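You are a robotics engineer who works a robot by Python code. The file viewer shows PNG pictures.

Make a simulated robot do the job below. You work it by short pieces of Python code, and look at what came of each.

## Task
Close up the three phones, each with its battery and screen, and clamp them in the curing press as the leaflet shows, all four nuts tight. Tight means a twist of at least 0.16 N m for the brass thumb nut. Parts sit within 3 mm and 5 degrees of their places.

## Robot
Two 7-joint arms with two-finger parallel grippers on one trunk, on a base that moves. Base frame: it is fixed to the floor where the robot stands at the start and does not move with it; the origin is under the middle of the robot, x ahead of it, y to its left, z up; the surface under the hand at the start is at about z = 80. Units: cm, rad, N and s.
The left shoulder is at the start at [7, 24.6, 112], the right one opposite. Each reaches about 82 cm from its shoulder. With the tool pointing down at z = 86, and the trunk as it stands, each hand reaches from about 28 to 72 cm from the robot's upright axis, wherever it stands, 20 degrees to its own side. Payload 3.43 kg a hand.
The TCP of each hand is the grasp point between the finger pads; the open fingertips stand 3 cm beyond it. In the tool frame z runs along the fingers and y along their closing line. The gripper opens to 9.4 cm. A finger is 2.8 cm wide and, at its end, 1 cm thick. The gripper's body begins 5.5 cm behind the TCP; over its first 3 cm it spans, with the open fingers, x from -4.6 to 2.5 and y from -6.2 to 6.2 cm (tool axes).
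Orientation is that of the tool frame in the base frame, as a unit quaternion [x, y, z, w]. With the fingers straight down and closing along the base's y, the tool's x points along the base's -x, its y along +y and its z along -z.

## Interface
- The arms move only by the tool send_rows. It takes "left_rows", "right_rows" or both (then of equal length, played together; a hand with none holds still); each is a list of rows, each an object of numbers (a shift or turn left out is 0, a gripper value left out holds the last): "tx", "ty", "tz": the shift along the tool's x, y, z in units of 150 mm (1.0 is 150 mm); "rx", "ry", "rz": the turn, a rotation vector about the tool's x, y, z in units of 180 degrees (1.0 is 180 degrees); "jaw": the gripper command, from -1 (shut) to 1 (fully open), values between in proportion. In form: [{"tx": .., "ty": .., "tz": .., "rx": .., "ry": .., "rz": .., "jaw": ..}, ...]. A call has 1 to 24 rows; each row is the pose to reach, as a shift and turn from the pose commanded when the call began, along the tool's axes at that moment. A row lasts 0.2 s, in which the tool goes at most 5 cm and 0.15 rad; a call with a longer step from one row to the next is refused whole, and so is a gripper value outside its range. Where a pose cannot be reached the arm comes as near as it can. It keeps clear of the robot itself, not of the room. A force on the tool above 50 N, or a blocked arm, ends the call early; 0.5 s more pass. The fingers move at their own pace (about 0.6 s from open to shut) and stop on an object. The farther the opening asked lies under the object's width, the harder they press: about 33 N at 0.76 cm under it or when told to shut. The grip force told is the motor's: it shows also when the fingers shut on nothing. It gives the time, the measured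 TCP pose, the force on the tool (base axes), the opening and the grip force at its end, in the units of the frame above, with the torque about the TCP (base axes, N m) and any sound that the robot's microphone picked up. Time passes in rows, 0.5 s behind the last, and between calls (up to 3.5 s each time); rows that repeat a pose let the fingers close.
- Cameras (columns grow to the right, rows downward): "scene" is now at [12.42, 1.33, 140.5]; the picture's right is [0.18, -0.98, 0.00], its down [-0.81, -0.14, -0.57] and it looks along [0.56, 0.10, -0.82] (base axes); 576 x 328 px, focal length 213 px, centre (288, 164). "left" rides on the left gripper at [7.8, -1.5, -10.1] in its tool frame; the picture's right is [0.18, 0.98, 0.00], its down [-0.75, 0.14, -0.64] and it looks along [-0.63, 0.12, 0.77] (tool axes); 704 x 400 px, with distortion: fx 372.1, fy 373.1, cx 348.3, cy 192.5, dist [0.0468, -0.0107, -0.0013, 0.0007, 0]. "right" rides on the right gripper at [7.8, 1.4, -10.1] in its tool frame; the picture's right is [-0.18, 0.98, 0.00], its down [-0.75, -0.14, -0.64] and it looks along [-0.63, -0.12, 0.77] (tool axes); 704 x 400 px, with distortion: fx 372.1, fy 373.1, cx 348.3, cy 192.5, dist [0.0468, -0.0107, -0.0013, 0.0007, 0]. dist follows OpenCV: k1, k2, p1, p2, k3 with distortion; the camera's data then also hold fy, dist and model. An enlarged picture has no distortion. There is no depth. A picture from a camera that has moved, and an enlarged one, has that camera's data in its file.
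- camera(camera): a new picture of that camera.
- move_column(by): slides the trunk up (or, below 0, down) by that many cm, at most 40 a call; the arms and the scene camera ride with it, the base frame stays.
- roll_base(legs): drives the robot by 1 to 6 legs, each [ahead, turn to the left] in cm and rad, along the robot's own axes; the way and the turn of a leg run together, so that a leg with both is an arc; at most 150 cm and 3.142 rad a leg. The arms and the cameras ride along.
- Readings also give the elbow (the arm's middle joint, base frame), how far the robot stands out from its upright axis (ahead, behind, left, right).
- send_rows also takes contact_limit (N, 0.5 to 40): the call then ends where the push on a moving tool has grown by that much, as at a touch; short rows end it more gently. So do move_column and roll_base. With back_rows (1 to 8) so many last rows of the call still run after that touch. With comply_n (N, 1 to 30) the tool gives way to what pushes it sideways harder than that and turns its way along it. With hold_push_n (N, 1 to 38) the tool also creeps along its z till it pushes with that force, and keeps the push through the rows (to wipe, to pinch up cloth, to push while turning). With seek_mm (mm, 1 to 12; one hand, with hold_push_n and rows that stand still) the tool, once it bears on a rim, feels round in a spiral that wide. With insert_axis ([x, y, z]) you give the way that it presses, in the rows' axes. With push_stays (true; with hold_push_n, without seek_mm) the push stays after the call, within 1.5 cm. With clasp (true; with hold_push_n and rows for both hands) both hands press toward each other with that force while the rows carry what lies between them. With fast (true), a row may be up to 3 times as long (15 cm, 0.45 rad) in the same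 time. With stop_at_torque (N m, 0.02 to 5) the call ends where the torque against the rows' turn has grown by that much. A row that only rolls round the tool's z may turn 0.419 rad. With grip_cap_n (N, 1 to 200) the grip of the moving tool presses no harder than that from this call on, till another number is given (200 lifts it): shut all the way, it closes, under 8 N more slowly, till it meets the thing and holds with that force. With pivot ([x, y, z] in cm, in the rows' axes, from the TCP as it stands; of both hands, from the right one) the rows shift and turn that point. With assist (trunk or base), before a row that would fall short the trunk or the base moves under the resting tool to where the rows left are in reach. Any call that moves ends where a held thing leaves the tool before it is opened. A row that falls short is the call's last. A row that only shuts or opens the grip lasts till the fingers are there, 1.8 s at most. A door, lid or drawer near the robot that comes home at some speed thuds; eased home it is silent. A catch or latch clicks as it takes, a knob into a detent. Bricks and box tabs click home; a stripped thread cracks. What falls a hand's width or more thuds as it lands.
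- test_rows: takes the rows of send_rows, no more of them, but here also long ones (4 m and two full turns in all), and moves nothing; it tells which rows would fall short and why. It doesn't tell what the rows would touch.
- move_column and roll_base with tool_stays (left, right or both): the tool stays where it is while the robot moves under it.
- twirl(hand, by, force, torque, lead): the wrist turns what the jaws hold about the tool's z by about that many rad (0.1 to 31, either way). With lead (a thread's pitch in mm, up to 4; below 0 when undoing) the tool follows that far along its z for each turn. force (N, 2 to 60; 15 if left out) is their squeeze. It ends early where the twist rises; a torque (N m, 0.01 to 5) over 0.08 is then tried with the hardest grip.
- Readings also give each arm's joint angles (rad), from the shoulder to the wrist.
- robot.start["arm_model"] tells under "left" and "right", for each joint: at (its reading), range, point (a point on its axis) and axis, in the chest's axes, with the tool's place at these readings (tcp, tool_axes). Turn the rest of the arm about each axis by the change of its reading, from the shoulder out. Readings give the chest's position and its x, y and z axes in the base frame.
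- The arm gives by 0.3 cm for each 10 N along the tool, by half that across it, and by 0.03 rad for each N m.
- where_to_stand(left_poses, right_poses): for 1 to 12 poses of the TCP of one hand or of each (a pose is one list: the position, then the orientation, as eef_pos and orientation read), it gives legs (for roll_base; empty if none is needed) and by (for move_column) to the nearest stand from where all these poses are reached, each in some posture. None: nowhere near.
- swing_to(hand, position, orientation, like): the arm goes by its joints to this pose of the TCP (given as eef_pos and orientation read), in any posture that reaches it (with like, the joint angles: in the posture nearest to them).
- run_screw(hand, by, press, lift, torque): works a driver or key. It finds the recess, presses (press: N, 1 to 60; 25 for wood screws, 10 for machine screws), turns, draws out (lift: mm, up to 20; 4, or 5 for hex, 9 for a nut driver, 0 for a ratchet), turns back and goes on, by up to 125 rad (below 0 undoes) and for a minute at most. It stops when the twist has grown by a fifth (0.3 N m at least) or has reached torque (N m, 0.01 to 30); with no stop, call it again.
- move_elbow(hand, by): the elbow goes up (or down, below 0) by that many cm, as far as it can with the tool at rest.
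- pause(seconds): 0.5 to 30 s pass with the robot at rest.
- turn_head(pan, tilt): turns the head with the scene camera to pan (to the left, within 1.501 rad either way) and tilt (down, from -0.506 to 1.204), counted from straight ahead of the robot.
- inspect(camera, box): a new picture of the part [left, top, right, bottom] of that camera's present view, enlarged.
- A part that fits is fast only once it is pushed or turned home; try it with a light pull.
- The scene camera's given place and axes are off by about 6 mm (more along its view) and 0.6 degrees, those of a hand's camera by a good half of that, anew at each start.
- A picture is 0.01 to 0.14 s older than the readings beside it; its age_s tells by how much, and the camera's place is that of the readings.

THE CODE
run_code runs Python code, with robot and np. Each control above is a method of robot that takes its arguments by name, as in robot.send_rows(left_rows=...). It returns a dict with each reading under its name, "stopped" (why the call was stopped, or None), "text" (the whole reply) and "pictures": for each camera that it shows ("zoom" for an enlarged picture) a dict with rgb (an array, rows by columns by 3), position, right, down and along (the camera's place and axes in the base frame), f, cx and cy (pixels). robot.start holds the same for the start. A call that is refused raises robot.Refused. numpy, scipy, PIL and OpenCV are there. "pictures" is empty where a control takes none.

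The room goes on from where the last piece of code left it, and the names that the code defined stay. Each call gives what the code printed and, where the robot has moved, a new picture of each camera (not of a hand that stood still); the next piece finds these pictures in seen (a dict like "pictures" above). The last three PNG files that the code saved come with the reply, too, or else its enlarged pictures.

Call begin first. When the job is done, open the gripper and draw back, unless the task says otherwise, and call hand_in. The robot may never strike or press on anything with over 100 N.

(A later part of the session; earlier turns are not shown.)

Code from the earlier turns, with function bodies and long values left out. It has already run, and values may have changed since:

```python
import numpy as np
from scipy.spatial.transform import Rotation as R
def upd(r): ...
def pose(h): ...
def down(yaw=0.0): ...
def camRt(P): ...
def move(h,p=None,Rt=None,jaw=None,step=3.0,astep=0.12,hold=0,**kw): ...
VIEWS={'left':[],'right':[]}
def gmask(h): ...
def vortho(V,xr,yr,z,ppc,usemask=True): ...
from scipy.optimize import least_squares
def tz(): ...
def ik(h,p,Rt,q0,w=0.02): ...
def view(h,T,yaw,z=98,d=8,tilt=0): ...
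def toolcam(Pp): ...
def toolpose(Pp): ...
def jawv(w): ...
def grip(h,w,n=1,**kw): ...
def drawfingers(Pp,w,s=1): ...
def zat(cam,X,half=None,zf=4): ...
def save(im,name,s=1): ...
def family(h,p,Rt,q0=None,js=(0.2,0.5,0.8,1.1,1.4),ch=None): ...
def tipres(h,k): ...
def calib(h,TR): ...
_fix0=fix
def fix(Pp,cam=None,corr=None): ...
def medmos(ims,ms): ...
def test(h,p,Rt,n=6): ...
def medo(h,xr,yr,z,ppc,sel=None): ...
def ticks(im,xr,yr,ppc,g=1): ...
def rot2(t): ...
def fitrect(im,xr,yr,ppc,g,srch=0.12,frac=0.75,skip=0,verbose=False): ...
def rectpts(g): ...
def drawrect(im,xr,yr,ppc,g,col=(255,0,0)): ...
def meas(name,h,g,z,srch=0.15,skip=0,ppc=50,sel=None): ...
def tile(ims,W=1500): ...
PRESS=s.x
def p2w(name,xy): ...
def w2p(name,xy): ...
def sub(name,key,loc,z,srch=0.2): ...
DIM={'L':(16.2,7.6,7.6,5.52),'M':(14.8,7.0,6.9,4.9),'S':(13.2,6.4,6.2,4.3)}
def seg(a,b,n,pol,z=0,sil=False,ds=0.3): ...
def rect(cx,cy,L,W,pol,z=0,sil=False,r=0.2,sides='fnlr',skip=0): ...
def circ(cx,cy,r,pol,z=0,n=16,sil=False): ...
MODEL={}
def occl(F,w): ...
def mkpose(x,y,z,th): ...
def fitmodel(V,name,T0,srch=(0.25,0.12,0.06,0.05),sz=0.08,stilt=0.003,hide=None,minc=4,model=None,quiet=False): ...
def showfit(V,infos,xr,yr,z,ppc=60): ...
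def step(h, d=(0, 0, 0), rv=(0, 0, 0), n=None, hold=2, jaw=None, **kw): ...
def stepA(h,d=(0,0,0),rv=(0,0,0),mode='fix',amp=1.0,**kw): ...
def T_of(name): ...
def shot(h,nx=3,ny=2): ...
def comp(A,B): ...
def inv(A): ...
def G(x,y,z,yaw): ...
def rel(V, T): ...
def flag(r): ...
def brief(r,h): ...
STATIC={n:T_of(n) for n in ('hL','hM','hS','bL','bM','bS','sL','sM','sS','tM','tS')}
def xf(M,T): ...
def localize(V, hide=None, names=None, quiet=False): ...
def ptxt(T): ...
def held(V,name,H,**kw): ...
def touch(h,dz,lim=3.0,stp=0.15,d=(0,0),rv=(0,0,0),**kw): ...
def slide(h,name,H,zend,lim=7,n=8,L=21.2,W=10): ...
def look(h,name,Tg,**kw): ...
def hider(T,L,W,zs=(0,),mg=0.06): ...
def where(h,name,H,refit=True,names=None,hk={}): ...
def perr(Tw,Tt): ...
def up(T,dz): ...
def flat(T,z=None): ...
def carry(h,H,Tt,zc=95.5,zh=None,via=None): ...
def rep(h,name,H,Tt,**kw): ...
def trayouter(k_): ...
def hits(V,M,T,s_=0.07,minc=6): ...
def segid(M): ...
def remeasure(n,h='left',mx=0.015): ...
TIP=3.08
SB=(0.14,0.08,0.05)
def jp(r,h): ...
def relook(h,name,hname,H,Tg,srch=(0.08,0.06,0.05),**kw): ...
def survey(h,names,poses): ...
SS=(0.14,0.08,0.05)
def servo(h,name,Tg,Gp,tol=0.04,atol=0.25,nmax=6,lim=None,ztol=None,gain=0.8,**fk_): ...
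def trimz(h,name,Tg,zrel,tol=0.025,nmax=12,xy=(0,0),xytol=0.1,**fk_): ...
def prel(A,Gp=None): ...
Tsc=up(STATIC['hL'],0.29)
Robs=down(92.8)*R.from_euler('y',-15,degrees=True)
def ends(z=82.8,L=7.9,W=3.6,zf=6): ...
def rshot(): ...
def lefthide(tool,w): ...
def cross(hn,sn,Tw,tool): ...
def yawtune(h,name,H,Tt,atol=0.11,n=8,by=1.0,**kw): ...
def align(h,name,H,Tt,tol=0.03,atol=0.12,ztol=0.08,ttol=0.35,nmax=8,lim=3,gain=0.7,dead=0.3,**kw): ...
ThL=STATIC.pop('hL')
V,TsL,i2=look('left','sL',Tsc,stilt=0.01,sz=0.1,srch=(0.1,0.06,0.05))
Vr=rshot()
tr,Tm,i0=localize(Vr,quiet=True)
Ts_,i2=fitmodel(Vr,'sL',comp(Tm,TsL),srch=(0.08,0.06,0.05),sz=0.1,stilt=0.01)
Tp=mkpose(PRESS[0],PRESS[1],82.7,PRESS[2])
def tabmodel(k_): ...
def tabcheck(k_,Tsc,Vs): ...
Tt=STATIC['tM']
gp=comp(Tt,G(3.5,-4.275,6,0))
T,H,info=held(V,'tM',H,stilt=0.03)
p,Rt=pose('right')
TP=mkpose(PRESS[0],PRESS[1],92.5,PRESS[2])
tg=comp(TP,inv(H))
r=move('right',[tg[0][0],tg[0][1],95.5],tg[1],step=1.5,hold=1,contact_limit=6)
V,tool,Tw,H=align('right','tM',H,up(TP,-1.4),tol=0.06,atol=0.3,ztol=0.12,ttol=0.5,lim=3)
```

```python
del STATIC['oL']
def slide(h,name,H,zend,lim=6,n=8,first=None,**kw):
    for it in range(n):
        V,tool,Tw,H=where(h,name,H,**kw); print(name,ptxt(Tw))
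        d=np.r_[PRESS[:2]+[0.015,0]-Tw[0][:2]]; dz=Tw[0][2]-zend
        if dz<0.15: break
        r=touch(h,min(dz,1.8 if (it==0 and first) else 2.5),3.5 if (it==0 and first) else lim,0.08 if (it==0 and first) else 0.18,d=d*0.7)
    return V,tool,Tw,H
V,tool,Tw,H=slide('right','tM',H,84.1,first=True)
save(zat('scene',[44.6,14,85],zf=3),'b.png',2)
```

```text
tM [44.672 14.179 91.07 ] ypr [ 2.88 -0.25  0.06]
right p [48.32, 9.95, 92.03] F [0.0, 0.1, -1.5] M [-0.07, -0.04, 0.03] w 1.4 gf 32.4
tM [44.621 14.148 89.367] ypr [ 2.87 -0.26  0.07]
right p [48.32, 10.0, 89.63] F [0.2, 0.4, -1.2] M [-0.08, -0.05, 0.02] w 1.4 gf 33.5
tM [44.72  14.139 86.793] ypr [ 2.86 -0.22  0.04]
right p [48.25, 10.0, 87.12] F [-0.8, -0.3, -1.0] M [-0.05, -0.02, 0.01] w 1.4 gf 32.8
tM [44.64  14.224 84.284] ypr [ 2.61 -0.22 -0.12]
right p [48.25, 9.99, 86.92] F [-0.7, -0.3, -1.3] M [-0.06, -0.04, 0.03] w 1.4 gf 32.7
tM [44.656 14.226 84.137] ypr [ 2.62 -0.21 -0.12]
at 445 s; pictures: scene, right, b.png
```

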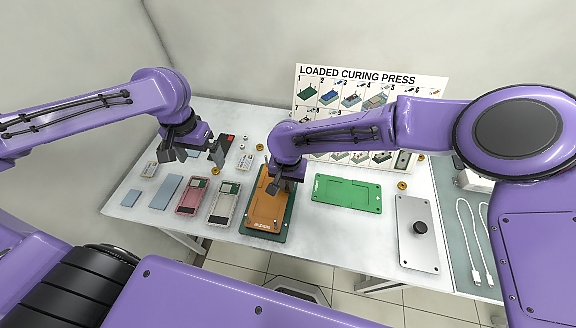

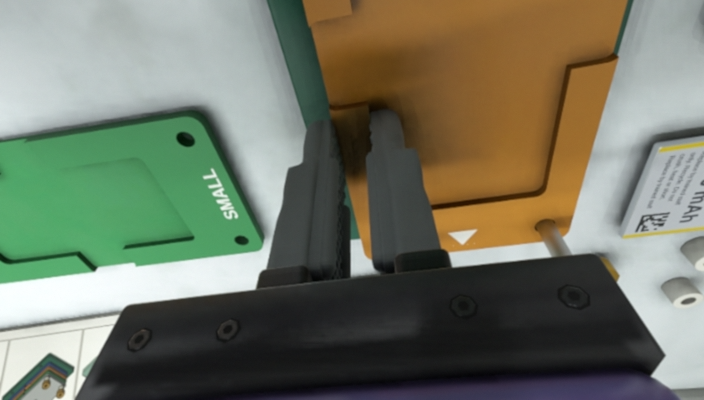

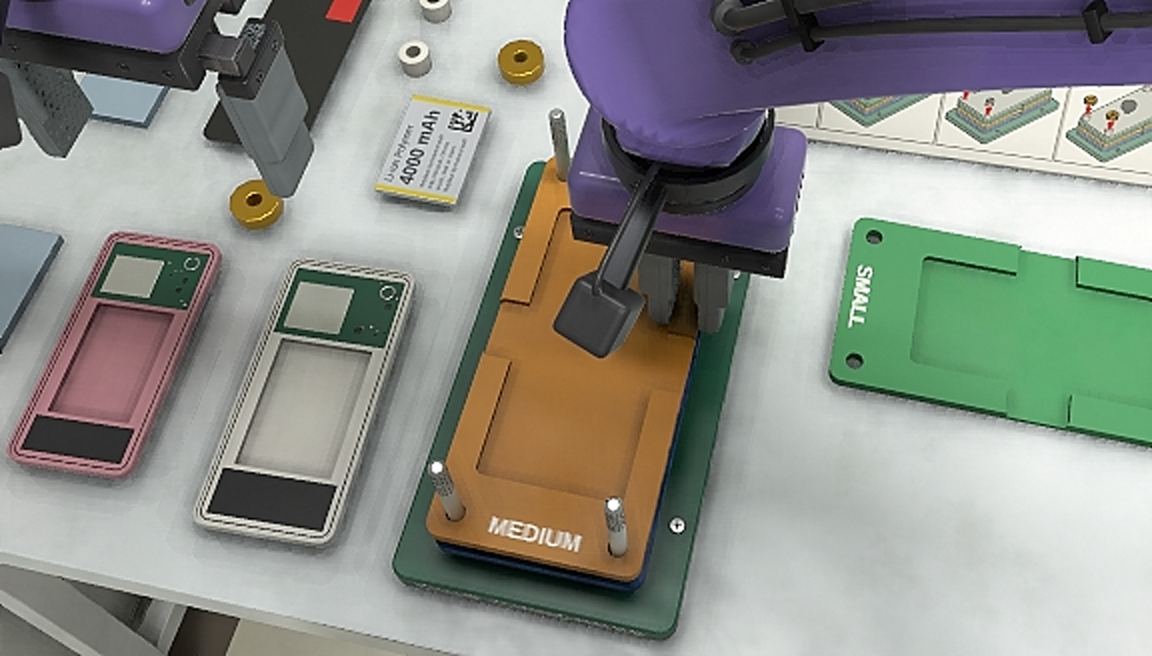

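```python
r=touch('right',0.8,3.5,0.05)
V,tool,Tw,H=where('right','tM',H); print(ptxt(Tw))
r=grip('right',2.4,3); brief(r,'right')
r=step('right',(0,0,3),n=4,contact_limit=4); r=step('right',(0,0,8))
r=move('right',[45.5,-6,97],down(60),jaw=1)
OBS=np.array([44.6,-4,94.0]); r=move('right',OBS,Robs,hold=1,contact_limit=6); jp(r,'right')
r=move('left',[44,26,97],down(PRESS[2])); r=upd(robot.move_elbow(hand='left',by=15)); jp(r,'left')
STATIC['tM']=mkpose(PRESS[0],PRESS[1],83.63,PRESS[2])
V=survey('left',['tM'],[(45,15,96,3),(40,15,96,3)])
V,Tw,info=look('left','tM',STATIC['tM'],stilt=0.02,srch=(0.08,0.05))
save(showfit(V,[info],(33,58),(5,24),83.63,40),'a.png')
```

```text
STOPPED: stopped in row 12 (right hand): the force on the tool changed by as much as was asked; the commanded pose now 
right p [48.43, 9.98, 86.48] F [-0.3, -0.5, -1.5] M [-0.04, -0.09, -0.02] w 1.4 gf 33.3
[44.661 14.216 83.745] ypr [ 2.59  0.07 -0.01]
right p [48.44, 10.0, 86.47] F [-0.7, 0.0, -0.1] M [0.01, 0.01, -0.02] w 2.39 gf 0.1
  q [1.929, 0.693, 1.236, 2.176, -0.993, -1.269, 0.136] elbow [36.82, -40.93, 119.57] out [44.0, 27.2, 60.3, 48.0]
  q [2.953, 0.682, 0.169, 2.33, -0.611, -1.11, 1.054] elbow [21.23, 42.54, 134.24] out [43.9, 27.2, 50.0, 48.2]
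tM [44.67  14.22  83.696] ypr [ 2.55 -0.05 -0.03] 186 195 sd [0.004 0.004 0.01 ] 0.03 map 270
tM [44.671 14.224 83.699] ypr [ 2.54 -0.03 -0.03] 248 261 sd [0.005 0.002 0.007] 0.01 map 333
-> tM [44.671 14.222 83.698] ypr [2.54 0.   0.  ]
tM [44.67  14.224 83.701] ypr [ 2.55 -0.04 -0.05] inl (np.int64(248), np.int64(261), array([0.005, 0.002, 0.007])) map 333
at 461 s; pictures: scene, right, left, a.png
```

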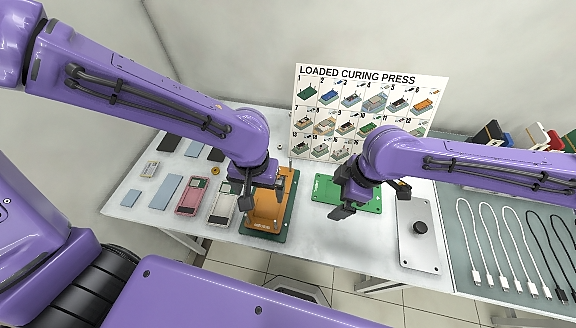

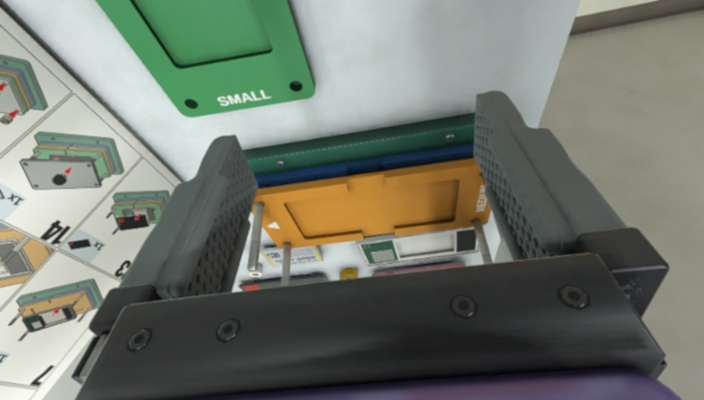

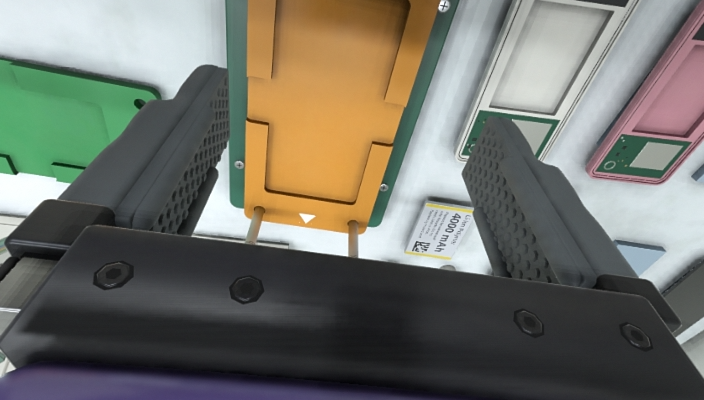

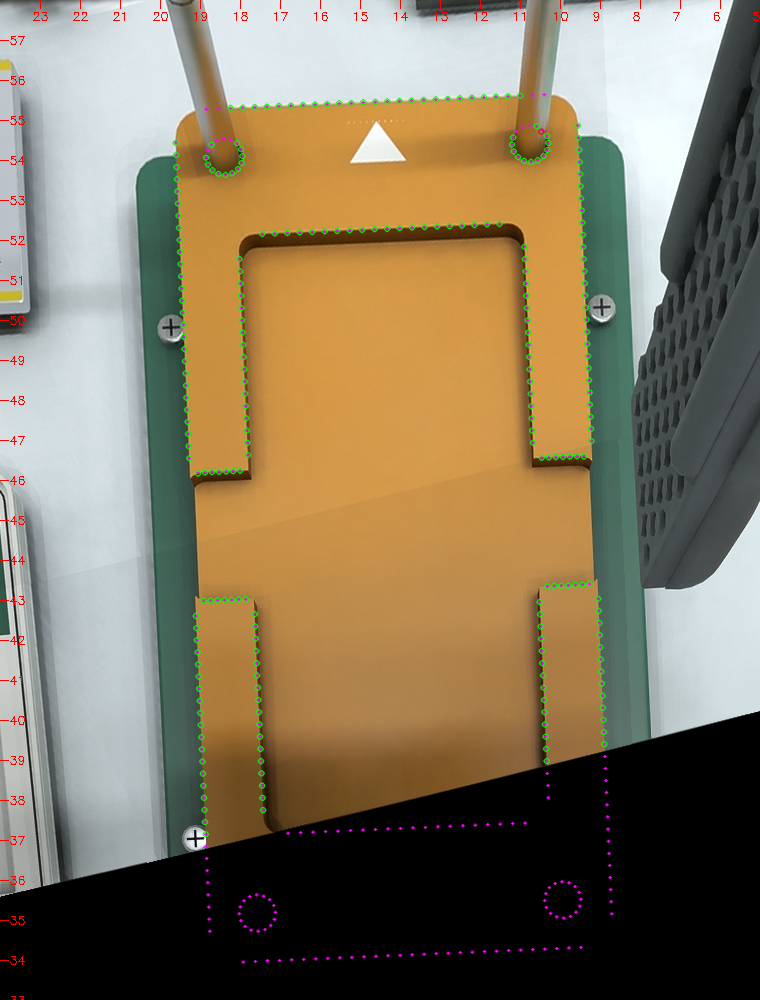

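```python
SH=(0.2,0.1,0.06,0.05)
def pick_housing(k_):
    n='h'+k_; Th=STATIC[n]; W=DIM[k_][1]; gp=comp(Th,G(0,0,6,-0.15)); p,Rt=pose('left')
    r=move('left',[gp[0][0],gp[0][1],max(p[2],95)],gp[1],jaw=jawv(W+0.9)); r=move('left',gp[0],gp[1],hold=1,contact_limit=6); jp(r,'left')
    V,T,info=servo('left',n,Th,G(0,0,3.9,-0.15),tol=0.1,atol=0.35,lim=4,srch=SH)
    V,T,info=trimz('left',n,Th,2.72,tol=0.06,xytol=0.07,srch=SH)
    r=grip('left',0,2,grip_cap_n=20); r=grip('left',0,3); brief(r,'left')
    V=shot('left'); T,info=fitmodel(V,n,T,stilt=0.005,srch=SH); H=inv(rel(V,T)); print(prel(inv(H)))
    del STATIC[n]
    r=step('left',(0,0,2),n=5,hold=3); brief(r,'left')
    V=shot('left'); T,H,info=held(V,n,H,srch=(0.1,0.06,0.05)); print(prel(inv(H)))
    c=T[0]; save(showfit(V,[info],(c[0]-9,c[0]+10),(c[1]-8,c[1]+8),c[2],40),'a.png'); return H
def trimz(h,name,Tg,zrel,tol=0.025,nmax=12,xy=(0,0),xytol=0.1,**fk_):
    for it in range(nmax):
        V=shot(h); T,info=fitmodel(V,name,Tg,quiet=True,**fk_); A=rel(V,T); print('  ',A[0].round(3),end='')
        e=np.array([xy[0],xy[1],zrel])-A[0]
        if abs(e[2])<tol and np.abs(e[:2]).max()<xytol or it==nmax-1: break
        e[:2]*=(np.abs(e[:2])>xytol*0.6)
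        r=step(h,T[1].apply(e)*(1 if np.abs(e).max()>0.25 else 0.7),contact_limit=3)
        if r['stopped']: break
    print(); return V,T,info
H=pick_housing('M')
```

```text
q [2.599, 1.388, 0.304, 2.466, -1.213, -1.546, 1.527] elbow [19.52, 53.03, 115.83] out [43.9, 27.2, 60.2, 48.1]
  err [ 0.233 -0.338 -2.313] [-0.23 -0.02  0.31] inl 142 / 153
  err [-0.066 -0.025  0.122] [ 0.22  0.05 -0.22] inl 157 / 166
  err [ 0.002  0.062 -0.028] [-0.31 -0.15 -0.23] inl 165 / 169
   [-0.008 -0.062  3.93 ]   [0.025 0.07  2.719]
left p [39.98, 27.74, 83.82] F [-0.5, 0.4, 0.4] M [0.05, -0.01, 0.0] w 6.94 gf 19.8
hM c [39.934 27.871 81.027] ypr [ 5.46 -0.31 -0.19] n 153 / 157 inl 153 med 0.004 sd [0.005 0.003 0.01 ] 0.04
pos [0.042 -0.044 2.715] rot [0.51 0.48 -0.26]
left p [40.09, 27.59, 85.96] F [0.4, 0.2, -0.5] M [0.02, -0.01, 0.0] w 6.94 gf 19.8
pos [0.041 -0.046 2.717] rot [0.55 0.49 -0.25]
at 474 s; pictures: scene, left, a.png
```

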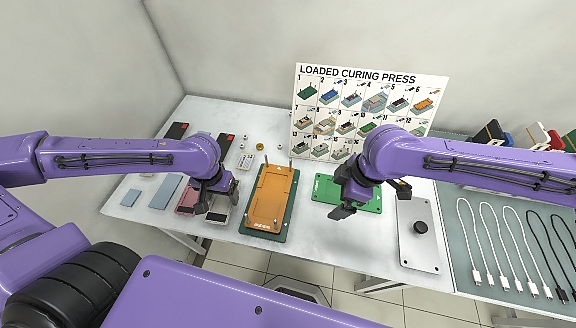

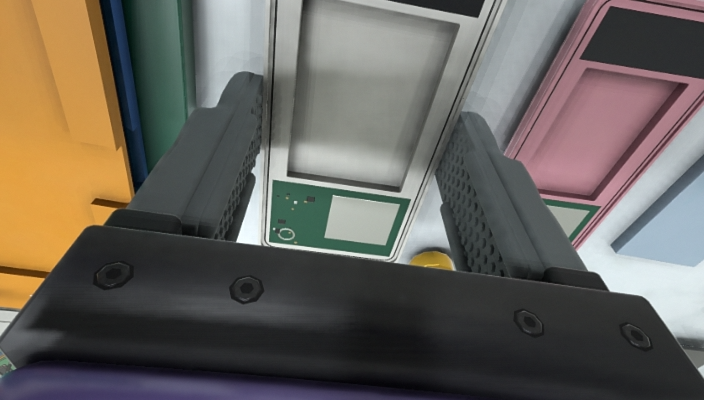

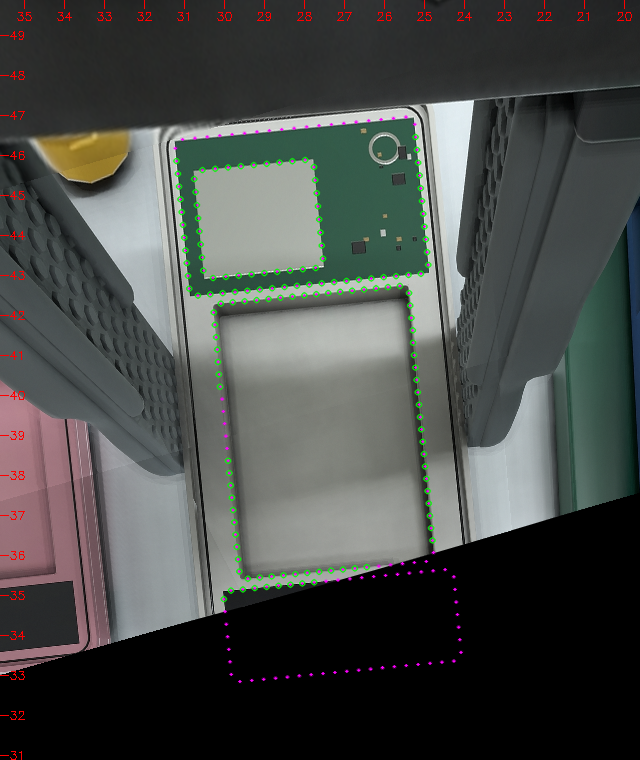

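```python
def place_housing(k_,H):
    n='h'+k_; Tt=STATIC['t'+k_]; Tgt=up(Tt,0.16); hk=dict(srch=(0.08,0.05))
    carry('left',H,Tgt)
    V,tool,Tw,H=align('left',n,H,up(Tgt,92.3-Tgt[0][2]),tol=0.15,atol=0.5,ztol=0.4,ttol=0.6,hk=hk)
    r=touch('left',Tw[0][2]-Tgt[0][2]-1.5,3,0.4)
    V,tool,Tw,H=align('left',n,H,up(Tgt,0.6),tol=0.025,atol=0.27,ztol=0.1,ttol=0.45,nmax=12,hk=hk)
    r=touch('left',0.85,3,0.045)
    V,tool,Tw,H=rep('left',n,H,Tgt,hk=hk)
    save(showfit(V,V['infos'],(36,54),(3,28),Tt[0][2],45),'a.png'); return H,Tgt
H,Tgt=place_housing('M',H)
```

```text
[2.375, 0.724, 0.857, 2.232, -0.759, -1.377, 1.639] [31.17, 42.48, 127.11]
  off [0.065 0.217 0.447] [-0.02 -0.03  0.36] map 147
  off [-0.081 -0.09   0.136] [-0.1   0.19  0.21] map 113
  H pos [0.042 -0.044 2.719] rot [0.54 0.50 -0.27]
left p [44.75, 13.91, 88.06] F [-0.6, 0.4, -1.3] M [-0.02, 0.04, -0.03] w 6.94 gf 19.6
  off [ 0.02  -0.122  0.8  ] [-0.02  0.08 -0.17] map 67
  off [-0.099  0.085  0.018] [-0.02  0.02 -0.2 ] map 67
  off [ 0.041  0.002 -0.022] [-0.03  0.05 -0.2 ] map 66
  off [-0.058 -0.01   0.043] [-0.03  0.04 -0.21] map 67
  off [-0.015 -0.114  0.01 ] [-0.03  0.05 -0.21] map 66
  off [-0.032  0.002 -0.026] [-0.05  0.07 -0.21] map 66
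  off [0.094 0.024 0.041] [-0.04  0.06 -0.22] map 67
  off [0.006 0.004 0.004] [-0.04  0.04 -0.21] map 67
  H pos [0.042 -0.048 2.718] rot [0.56 0.48 -0.24]
STOPPED: stopped in row 18 (left hand): the force on the tool changed by as much as was asked; the commanded pose now l
left p [44.77, 14.1, 86.63] F [-1.0, -0.5, 0.3] M [-0.01, -0.04, -0.01] w 6.94 gf 20.1
  off [ 0.01  -0.021 -0.029] [-0.31 -0.44 -0.11] | H pos [0.043 -0.048 2.719] rot [0.56 0.52 -0.24] | map 55
at 492 s; pictures: scene, left, a.png
```

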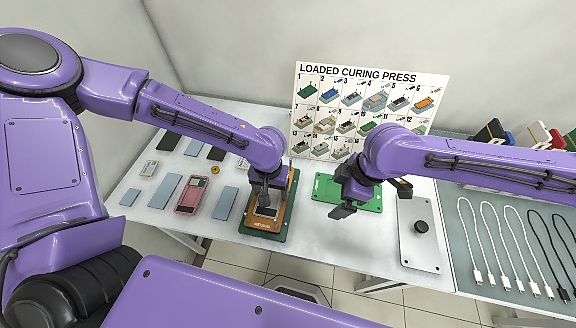

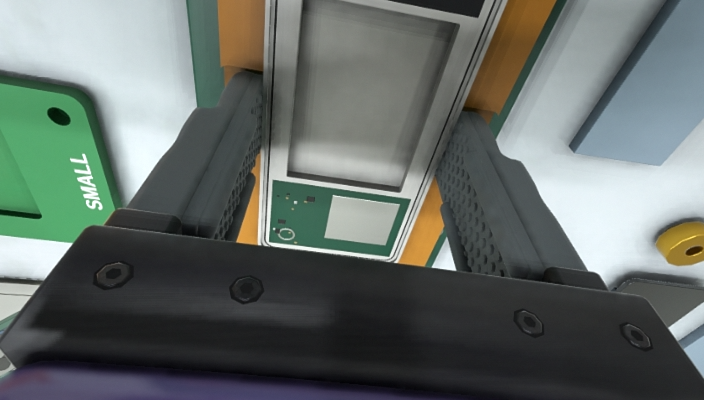

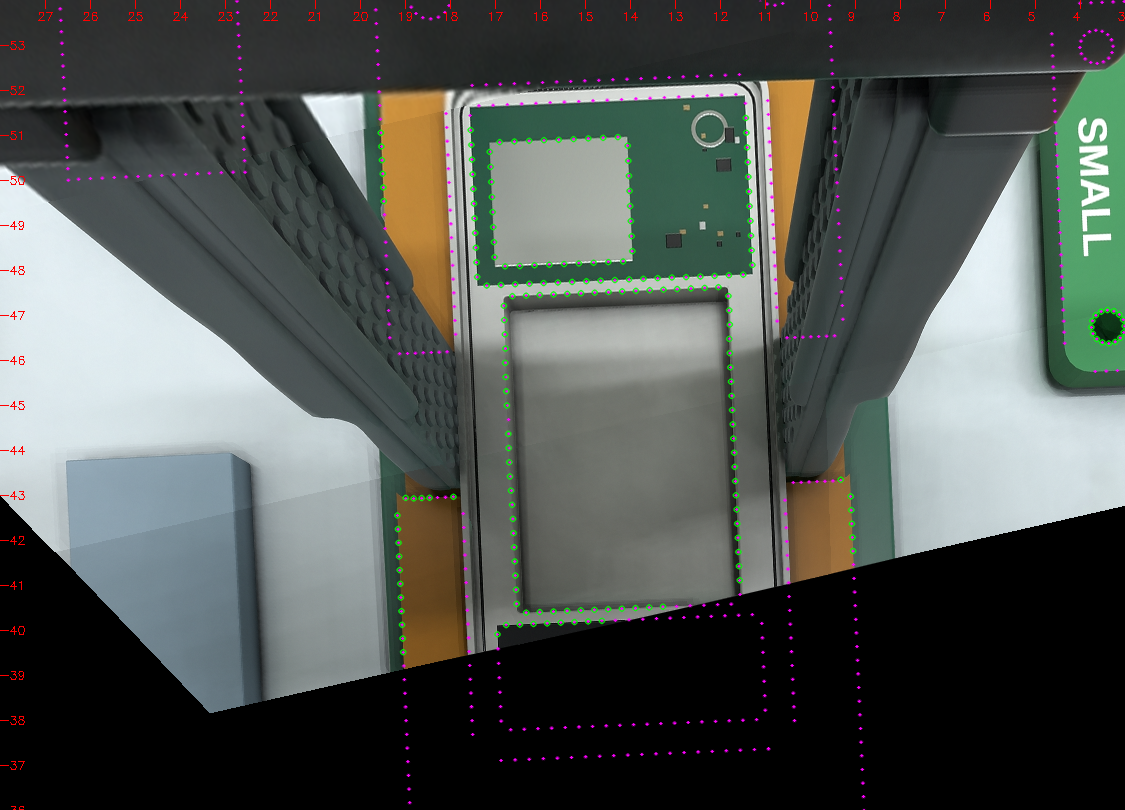

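```python
def release_housing(k_,Tgt):
    n='h'+k_; r=grip('left',DIM[k_][1]+0.8,3); brief(r,'left'); r=step('left',(0,0,3),n=4,contact_limit=4); r=step('left',(0,0,5))
    MODEL['o'+k_]=trayouter(k_); STATIC['o'+k_]=STATIC.pop('t'+k_); STATIC[n]=Tgt
release_housing('M',Tgt)
V=survey('left',['hM','oM'],[(44,15,96,3),(40,16,96,3)]); print(perr(STATIC['hM'],STATIC['oM']))
def mapview(h):
    V=shot(h); tool,Tm,i0=localize(V,quiet=True); Ti=inv(Tm)
    for Pp in [V['full']]+V['tiles']:
        Q=_fix0(Pp); Rm,c=camRt(Q); Pp['raw']['adj']=np.r_[Tm[1].as_rotvec(),Ti[0]+Ti[1].apply(c)-c]
    return V
MV=[]
for (x,y,z,yaw) in ((34,27,98,3),(40,20,98,60),(38,32,98,-40)):
    r=move('left',[x,y,z],down(yaw),hold=2); MV.append(mapview('left')); jp(r,'left')
save(np.hstack([ticks(vortho(v,(30,58),(6,34),80.58,20)[0],(30,58),(6,34),20,2) for v in MV]),'a.png')
```

```text
left p [44.74, 14.09, 86.61] F [-1.2, 0.1, -1.0] M [0.0, 0.04, -0.02] w 7.79 gf 0.0
hM [44.632 14.237 83.933] ypr [ 2.51 -0.   -0.02] 145 145 sd [0.009 0.004 0.019] 0.05 map 139
oM [44.65  14.286 83.808] ypr [ 2.44  0.04 -0.05] 124 140 sd [0.006 0.006 0.015] 0.04 map 139
hM [44.642 14.161 83.879] ypr [ 2.56 -0.03  0.01] 203 206 sd [0.006 0.002 0.011] 0.02 map 216
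oM [44.688 14.21  83.721] ypr [ 2.51 -0.01 -0.03] 142 154 sd [0.006 0.002 0.008] 0.02 map 216
-> hM [44.637 14.199 83.906] ypr [2.53 0.   0.  ]
-> oM [44.669 14.248 83.765] ypr [2.48 0.   0.  ]
(array([-0.03389737, -0.04768376,  0.14146934]), array([0.        , 0.        , 0.05798142]))
  >> left hand out of reach, approached as far as the arm can: row 2 (row 2: joint 4 at its end (1 is at the shoulder); short by 1.5 cm and 0.0 rad)
  q [2.602, 1.019, 0.71, 2.508, -0.768, -1.489, 1.691] elbow [24.46, 48.18, 125.07] out [43.9, 27.2, 55.7, 48.1]
  q [2.758, 0.935, 0.592, 2.445, -0.674, -1.431, 2.55] elbow [23.14, 47.01, 127.73] out [43.9, 27.2, 54.5, 48.1]
  q [2.648, 1.756, 0.737, 2.491, -0.62, -2.339, 0.986] elbow [14.26, 53.35, 107.6] out [43.9, 27.2, 60.7, 48.1]
at 505 s; pictures: scene, left, a.png
```

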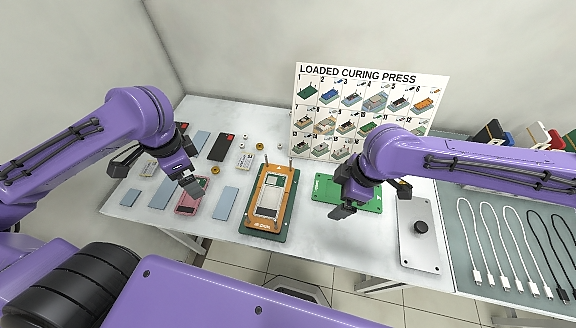

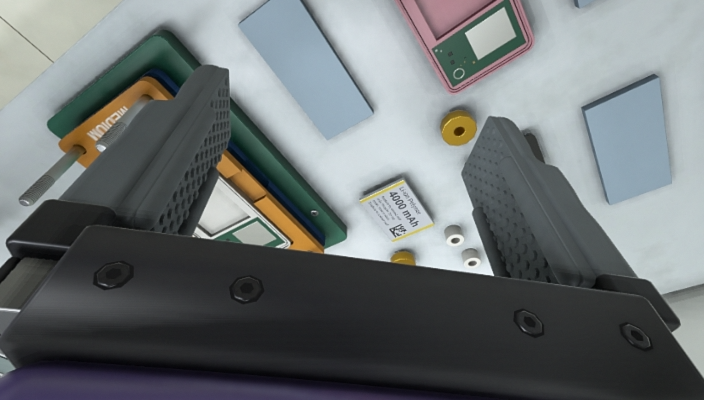

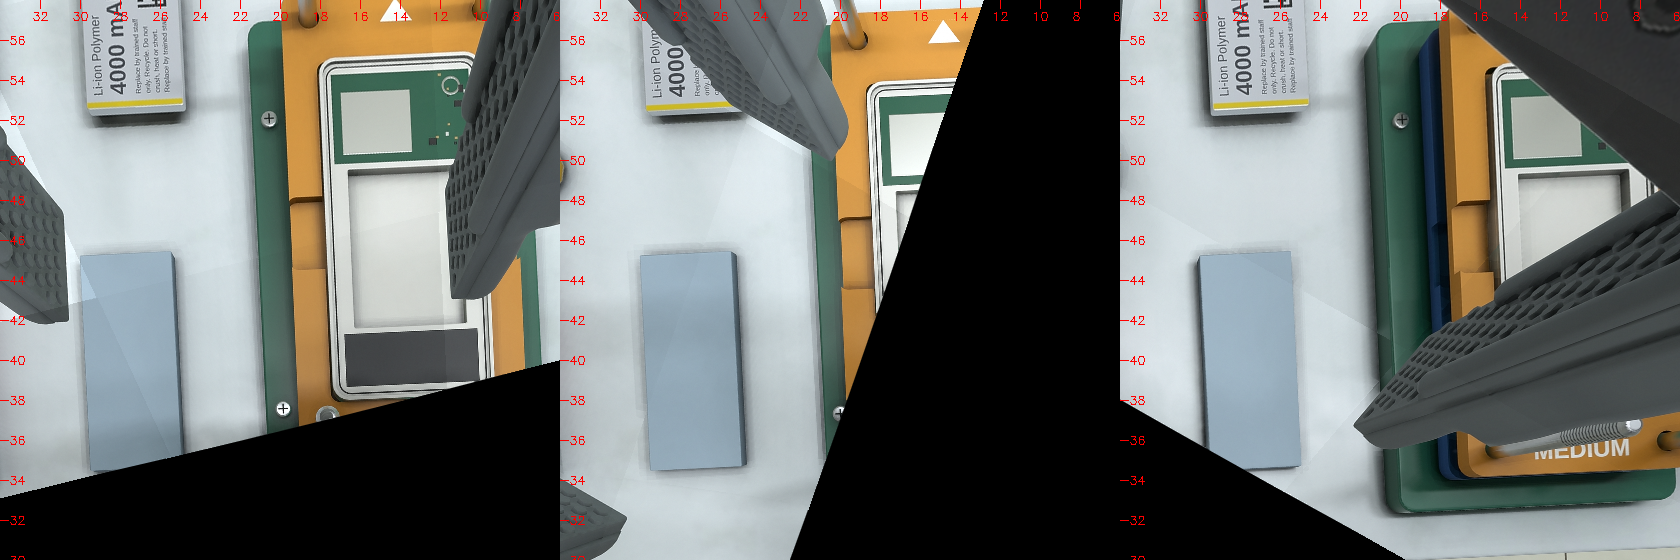

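```python
STATIC['oM']=mkpose(44.68,14.215,83.705,2.52); STATIC['hM']=comp(STATIC['oM'],mkpose(-0.04,-0.049,0.152,0.055))
def remap_view(V):
    for Pp in [V['full']]+V['tiles']: Pp['raw'].pop('adj',None)
    tool,Tm,i0=localize(V,quiet=True); Ti=inv(Tm); print('map inl',int((np.abs(i0['e'])<0.025).sum()),len(i0['e']))
    for Pp in [V['full']]+V['tiles']:
        Q=_fix0(Pp); Rm,c=camRt(Q); Pp['raw']['adj']=np.r_[Tm[1].as_rotvec(),Ti[0]+Ti[1].apply(c)-c]
for v in MV: remap_view(v)
def fitblock(name,g,z,Vs,r=0.3,zs=0.1,s0=0.2):
    k=np.r_[g,z]
    for s_ in (s0,0.08,0.05):
        M=np.array(rect(0,0,k[3],k[4],0,sil=True,r=r)); T=mkpose(k[0],k[1],k[5],k[2]); Hs=np.array([o for Vv in Vs for o in hits(Vv,M,T,s_)]); m=M[Hs[:,0].astype(int)]
        A=np.c_[m[:,3],m[:,4],np.radians(1)*(m[:,0]*m[:,4]-m[:,1]*m[:,3]),0.5*np.abs(m[:,3]),0.5*np.abs(m[:,4]),-Hs[:,2]*-1]
        s=least_squares(lambda x:np.r_[(A@x-Hs[:,1])/0.01,(k[5]+x[5]-z)/zs,x[:5]/0.5],np.zeros(6),loss='cauchy'); x=s.x
        k=k+np.r_[rot2(k[2])@x[:2],x[2:]]
    print(name,k.round(3),len(Hs),'inl',int((np.abs(s.fun)<2.5).sum())); MODEL[name]=np.array(rect(0,0,k[3],k[4],0,sil=True,r=r)); STATIC[name]=mkpose(k[0],k[1],k[5],k[2]); return k
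fitblock('kM',(40.0,27.5,2.8,10.8,4.55),80.58,MV)
fitblock('base',(44.64,14.21,2.82,23.95,13.55),81.24,VIEWS['left'],r=1.0)
def pick_batt(k_):
    n='b'+k_; Tb=STATIC[n]; Lb=DIM[k_][2]-0.16; gb=comp(Tb,G(0,0,6,89.9)); p,Rt=pose('left')
    r=move('left',[gb[0][0],gb[0][1]-1,96],gb[1],jaw=jawv(Lb+1.0)); r=move('left',gb[0],gb[1],contact_limit=6,hold=1); jp(r,'left')
    V,T,info=servo('left',n,Tb,G(0,0,3.8,89.9),tol=0.1,atol=0.35,lim=4,srch=(0.2,0.08,0.05))
    V,T,info=trimz('left',n,Tb,TIP-0.24,tol=0.035,xytol=0.08,srch=(0.2,0.08,0.05))
    r=grip('left',0,2,grip_cap_n=12); r=grip('left',0,3); brief(r,'left')
    V=shot('left'); T,info=fitmodel(V,n,T,stilt=0.005,srch=SB); H=inv(rel(V,T)); print(prel(inv(H),G(0,0,0,90)))
    del STATIC[n]
    r=step('left',(0,0,1.5),n=5,hold=3); brief(r,'left')
    V=shot('left'); T,H,info=held(V,n,H,srch=(0.08,0.05),stilt=0.005); print(prel(inv(H),G(0,0,0,90)))
    c=T[0]; save(showfit(V,[info],(c[0]-7,c[0]+7),(c[1]-7,c[1]+7),c[2],50),'a.png'); return H
r=move('left',[50,30,98],down(20)); r=upd(robot.move_elbow(hand='left',by=20)); jp(r,'left')
H=pick_batt('M')
```

```text
map inl 534 548
map inl 307 307
map inl 227 235
kM [39.991 27.469  2.797 10.781  4.539 80.546] 158 inl 134
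base [44.644 14.191  2.81  23.948 13.547 81.192] 1087 inl 1065
  q [2.871, 0.12, -0.108, 2.077, 0.119, -0.911, 0.538] elbow [24.7, 28.07, 138.28] out [48.2, 27.2, 36.4, 48.0]
  q [2.429, -0.161, -0.173, 1.862, 0.593, -0.724, 1.44] elbow [34.87, 20.8, 131.36] out [54.3, 27.2, 32.4, 48.1]
  err [ 0.116 -0.057 -2.059] [-0.15  0.04  0.1 ] inl 49 / 49
  err [ 0.019 -0.017  0.09 ] [ 0.55 -0.34  0.04] inl 49 / 49
  err [ 0.038  0.08  -0.024] [-0.09  0.05  0.01] inl 49 / 49
   [-0.04  -0.077  3.82 ]   [-0.051  0.102  2.946]   [0.094 0.02  2.934]   [-0.014  0.003  2.812]
left p [55.74, 27.17, 83.89] F [1.0, -0.4, 0.6] M [0.0, -0.01, 0.03] w 6.73 gf 9.5
bM c [55.8   27.198 80.931] ypr [ 2.84 -0.04 -0.  ] n 49 / 49 inl 49 med 0.0 sd [0.004 0.014 0.013] 0.12
pos [0.006 0.071 2.795] rot [0.08 -0.00 -0.10]
left p [55.67, 27.37, 85.33] F [-0.5, -0.9, -0.9] M [-0.02, 0.0, 0.05] w 6.73 gf 9.8
pos [0.005 0.069 2.797] rot [0.09 -0.01 -0.09]
at 525 s; pictures: scene, left, a.png
```

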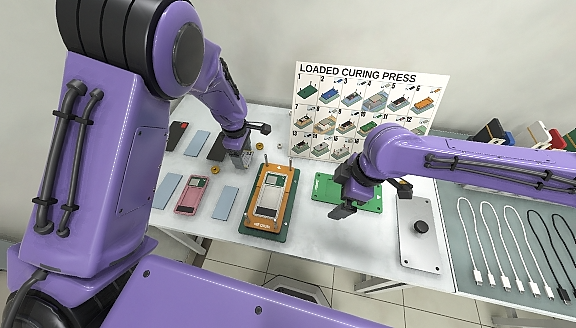

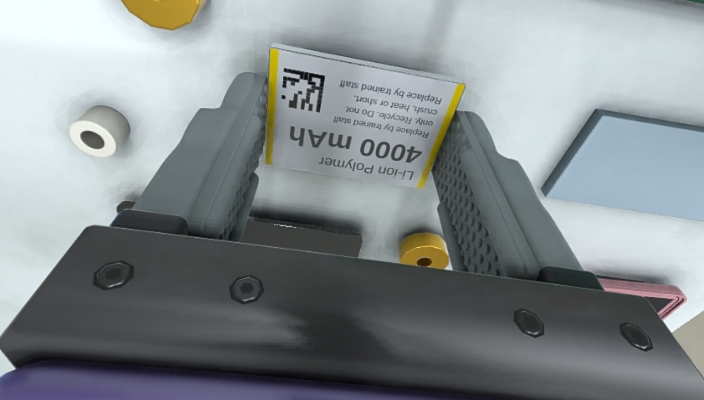

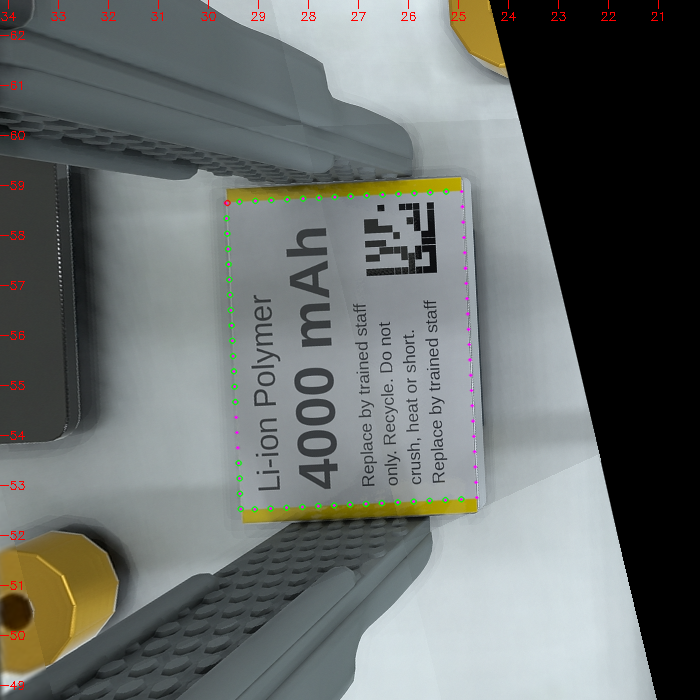

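```python
r=move('right',OBS+[0,-6,1],Robs)
def place_batt(k_,H):
    n='b'+k_; Tbay=comp(STATIC['h'+k_],mkpose(-0.8,0,0,0)); hk=dict(srch=(0.08,0.05),stilt=0.003)
    carry('left',H,Tbay)
    V,tool,Tw,H=align('left',n,H,up(Tbay,91.5-Tbay[0][2]),tol=0.2,atol=0.6,ztol=0.4,ttol=0.7,hk=hk)
    r=touch('left',Tw[0][2]-Tbay[0][2]-2.0,3,0.4)
    V,tool,Tw,H=align('left',n,H,up(Tbay,0.62),tol=0.03,atol=0.3,ttol=0.5,nmax=12,hk=hk)
    r=touch('left',0.65,2.5,0.035)
    V,tool,Tw,H=rep('left',n,H,Tbay,hk=hk); print('grip depth',TIP-inv(H)[0][2])
    save(showfit(V,V['infos'],(35,54),(7,24),Tbay[0][2],50),'a.png'); return H,Tbay
H,Tbay=place_batt('M',H)
```

```text
[2.96, -0.131, 0.316, 2.276, 0.3, -0.761, 2.063] [21.62, 20.06, 139.34]
  off [-0.027 -0.03   1.185] [-0.1  -0.11  0.05] map 243
  off [-0.028  0.081 -0.058] [-0.04 -0.14 -0.31] map 248
  H pos [0.008 0.073 2.792] rot [0.11 -0.06 89.93]
left p [43.54, 14.17, 88.67] F [0.2, -0.4, -0.3] M [0.01, 0.01, 0.01] w 6.73 gf 10.1
  off [-0.187  0.071  1.34 ] [ 0.07 -0.07 -0.32] map 193
  off [ 0.059 -0.093  0.025] [ 0.05 -0.06  0.21] map 196
  off [ 0.045 -0.012  0.015] [ 0.04 -0.08  0.21] map 194
  off [-0.049  0.051  0.099] [ 0.06 -0.07  0.21] map 191
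  off [0.003 0.032 0.025] [ 0.05 -0.02  0.23] map 195
  off [ 0.022  0.024 -0.023] [ 0.04 -0.03  0.21] map 196
  H pos [0.001 0.068 2.795] rot [0.04 -0.16 89.95]
STOPPED: stopped in row 12 (left hand): the force on the tool changed by as much as was asked; the commanded pose now l
left p [43.89, 14.09, 87.06] F [-0.8, -0.1, -0.4] M [-0.04, 0.05, 0.04] w 6.74 gf 10.1
  off [0.032 0.065 0.281] [ 0.13 -0.04 -0.03] | H pos [0.001 0.069 2.794] rot [0.04 -0.17 89.93] | map 178
grip depth 0.28601334464362216
at 542 s; pictures: scene, right, left, a.png
```

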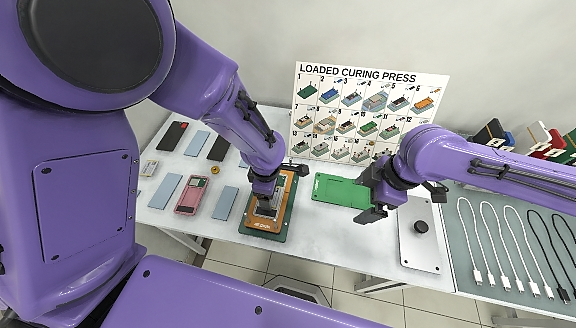

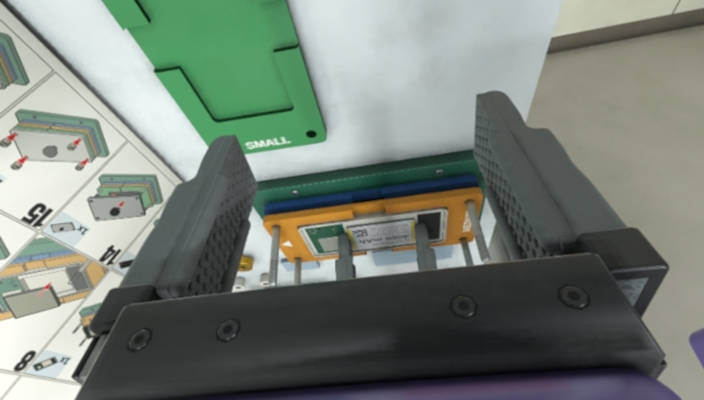

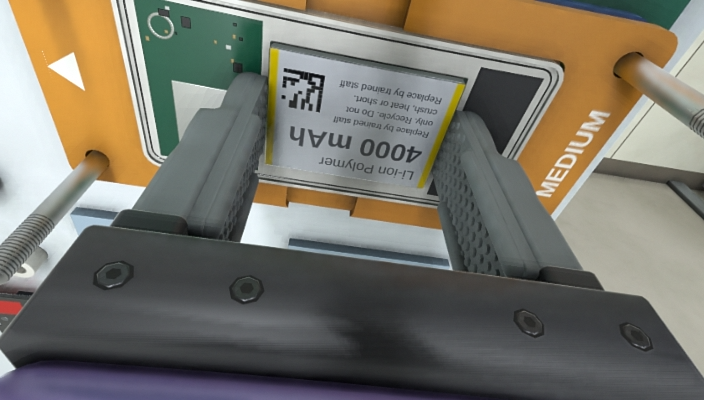

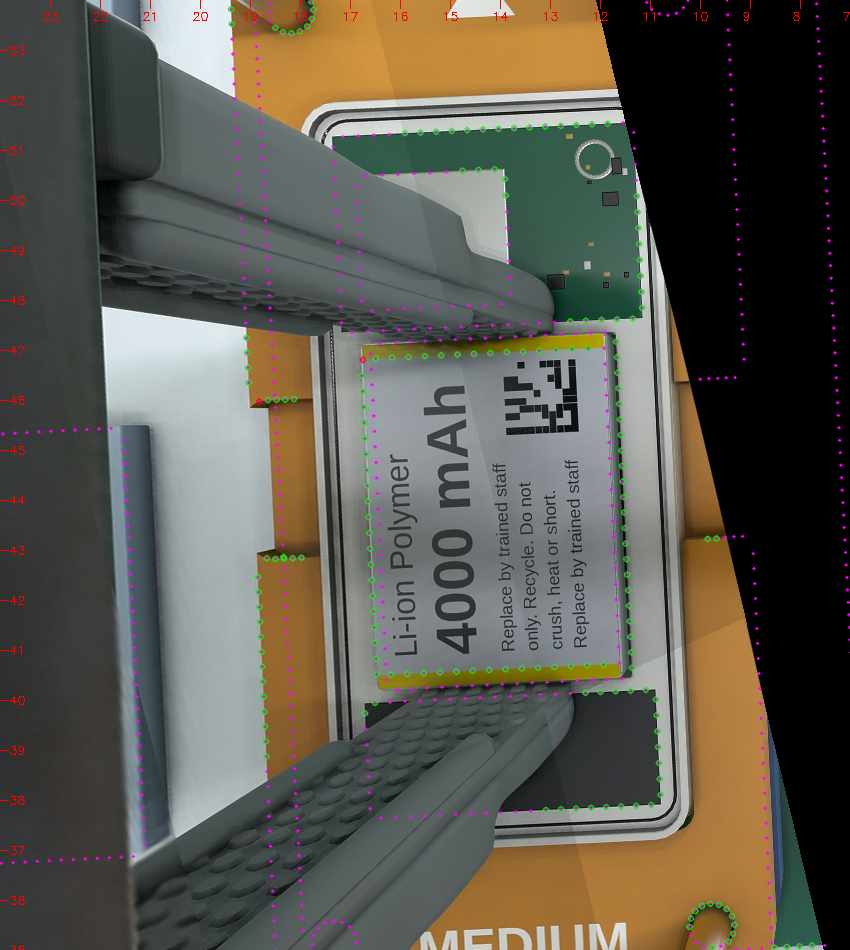

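```python
STACK=[83.7]
_loc0=localize
def localize(V,hide=None,names=None,quiet=False):
    Ts_=mkpose(PRESS[0],PRESS[1],STACK[0]-0.05,PRESS[2]); hs=hider(Ts_,21.2,10,(0,(81.3-STACK[0])/2,81.4-STACK[0]),mg=0.1)
    return _loc0(V,(lambda X,c: hs(X,c)|hide(X,c)) if hide else hs,names,quiet)
def release_batt(k_,Tbay):
    n='b'+k_; r=grip('left',DIM[k_][2]+0.5,3); brief(r,'left'); r=step('left',(0,0,2.5),n=4,contact_limit=4); r=grip('left',9.4,2); r=step('left',(0,-1,2))
    V,Tw,i1=relook('left','h'+k_,None,H,STATIC['h'+k_],srch=(0.12,0.06,0.05))
    V,Tb_,i2=relook('left',n,None,H,up(Tbay,-0.02),sz=0.2,stilt=0.02,srch=(0.12,0.06,0.05)); print('battery in bay',[a.round(3) for a in perr(Tb_,comp(Tw,mkpose(-0.8,0,0,0)))])
    save(showfit(V,[i1,i2],(35,54),(7,22),Tbay[0][2],50),'a.png')
release_batt('M',Tbay)
r=move('left',[44,13,96],pose('left')[1])
V=survey('left',['hM','oM'],[(43.5,12,96,60),(40,15.5,96,3)]); print(perr(STATIC['hM'],STATIC['oM']))
```

```text
left p [43.9, 14.09, 87.06] F [0.1, 0.7, 0.1] M [-0.02, 0.03, 0.02] w 7.43 gf 0.1
hM [44.643 14.162 83.867] ypr [2.58 0.03 0.03] inl (187, 188, array([0.002, 0.003, 0.006])) map 289
bM [43.864 14.231 83.841] ypr [ 2.47 -0.12  0.08] inl (49, 49, array([0.004, 0.02 , 0.018])) map 287
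battery in bay [array([ 0.024,  0.104, -0.026]), array([ 0.048, -0.145, -0.113])]
hM [44.587 14.158 83.869] ypr [ 2.57 -0.01 -0.08] 212 212 sd [0.002 0.003 0.007] 0.03 map 117
oM [44.639 14.243 83.715] ypr [ 2.38  0.23 -0.03] 81 129 sd [0.005 0.007 0.008] 0.04 map 117
hM [44.6   14.128 83.872] ypr [ 2.56 -0.05 -0.01] 209 210 sd [0.005 0.002 0.011] 0.02 map 278
oM [44.64  14.17  83.723] ypr [ 2.59 -0.03 -0.03] 153 167 sd [0.006 0.002 0.008] 0.02 map 278
-> hM [44.594 14.143 83.87 ] ypr [2.57 0.   0.  ]
-> oM [44.64  14.206 83.719] ypr [2.49 0.   0.  ]
(array([-0.04881337, -0.06101679,  0.15122062]), array([0.       , 0.       , 0.0759116]))
at 551 s; pictures: scene, left, a.png
```

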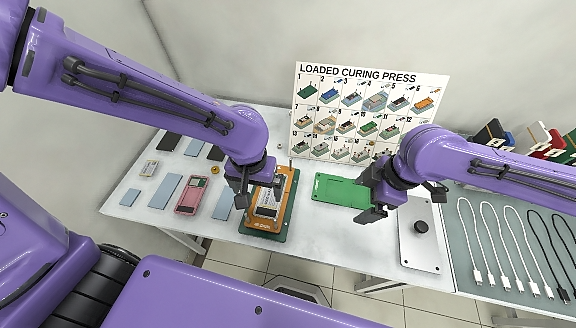

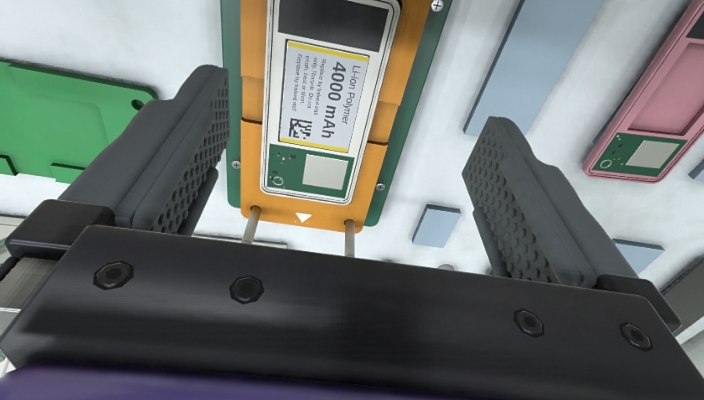

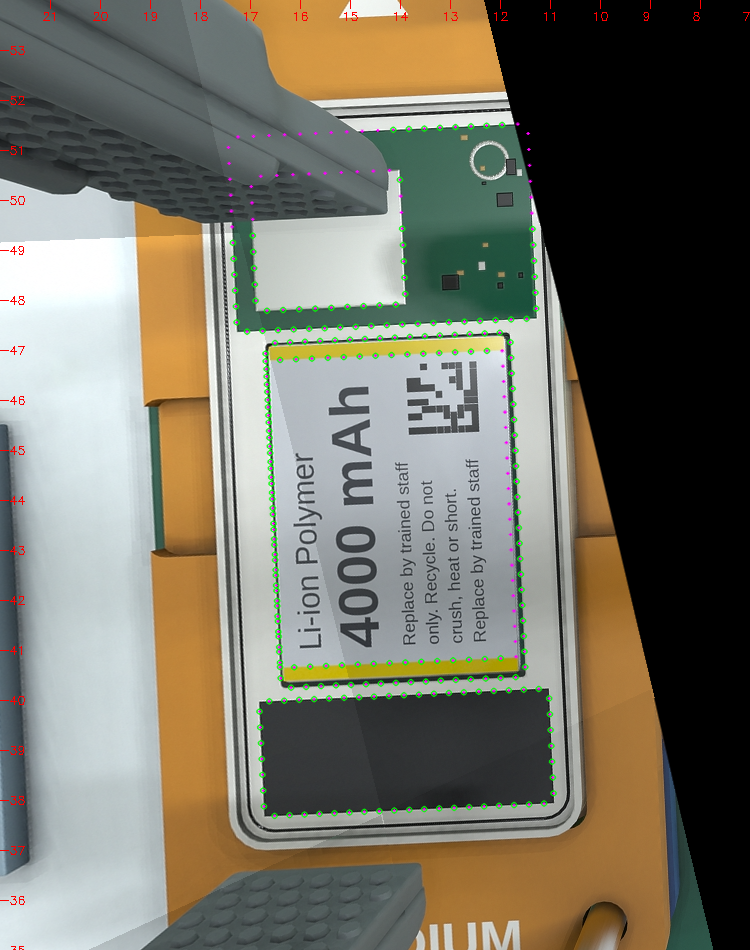

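```python
STATIC['hM']=mkpose(44.598,14.133,83.872,2.56); STATIC['oM']=mkpose(44.64,14.175,83.722,2.59)
def pick_screen(k_):
    n='s'+k_; Ts=STATIC[n]; W=DIM[k_][1]-0.4; gs=comp(Ts,G(0,0,7,-0.15))
    r=move('left',[gs[0][0],gs[0][1]-4,96],gs[1],jaw=jawv(W+0.9)); jp(r,'left'); r=move('left',gs[0],gs[1],contact_limit=5,hold=1); jp(r,'left')
    V,T,info=servo('left',n,Ts,G(0,0,4.0,-0.15),tol=0.1,atol=0.32,lim=3,srch=(0.25,0.1,0.05))
    V,T,info=trimz('left',n,Ts,TIP-0.18,tol=0.025,nmax=16,srch=(0.2,0.08,0.05))
    r=grip('left',0,2,grip_cap_n=14); r=grip('left',0,3); brief(r,'left')
    V=shot('left'); T,info=fitmodel(V,n,T,stilt=0.003,srch=SS); H1=inv(rel(V,T)); print(prel(inv(H1)))
    del STATIC[n]
    r=step('left',(0,0,1.0),n=5,hold=3); brief(r,'left')
    V=shot('left'); T,H,info=held(V,n,H1,srch=SS,stilt=0.005); print(prel(inv(H)))
    c=T[0]; save(showfit(V,[info],(c[0]-8,c[0]+9),(c[1]-8,c[1]+8),c[2],45),'a.png'); return H
r=move('left',[48,24,97],down(4))
H=pick_screen('M')
```

```text
q [2.485, 0.82, 0.077, 1.267, -0.34, -1.398, 0.311] elbow [28.34, 45.71, 125.72] out [57.2, 27.2, 58.8, 52.8]
  q [2.194, 0.855, 0.152, 1.073, -0.325, -1.279, 0.15] elbow [31.41, 46.17, 120.54] out [57.9, 27.2, 62.8, 52.8]
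  err [-0.2   -0.088 -3.234] [ 0.04  0.07 -0.37] inl 105 / 107
  err [0.108 0.035 0.084] [ 0.09 -0.31  0.08] inl 115 / 115
  err [0.023 0.032 0.075] [-0.55  0.06  0.14] inl 113 / 115
  err [ 0.014 -0.006  0.001] [-0.01  0.19  0.12] inl 113 / 115
   [-0.017  0.007  4.   ]   [ 0.004 -0.088  2.961]   [ 0.013 -0.072  2.939]   [ 0.048 -0.047  2.89 ]
left p [59.84, 57.21, 83.85] F [-0.5, 0.1, -0.1] M [0.04, 0.02, 0.03] w 6.57 gf 11.8
sM c [59.81  57.468 80.957] ypr [ 5.63 -0.03  0.07] n 70 / 71 inl 70 med 0.004 sd [0.016 0.004 0.011] 0.04
pos [0.074 0.001 2.839] rot [-0.04 0.19 -0.22]
left p [59.68, 57.43, 84.81] F [-0.5, 0.2, -0.1] M [-0.01, 0.04, -0.01] w 6.57 gf 12.0
pos [0.078 0.005 2.834] rot [-0.11 0.19 -0.22]
at 569 s; pictures: scene, left, a.png
```

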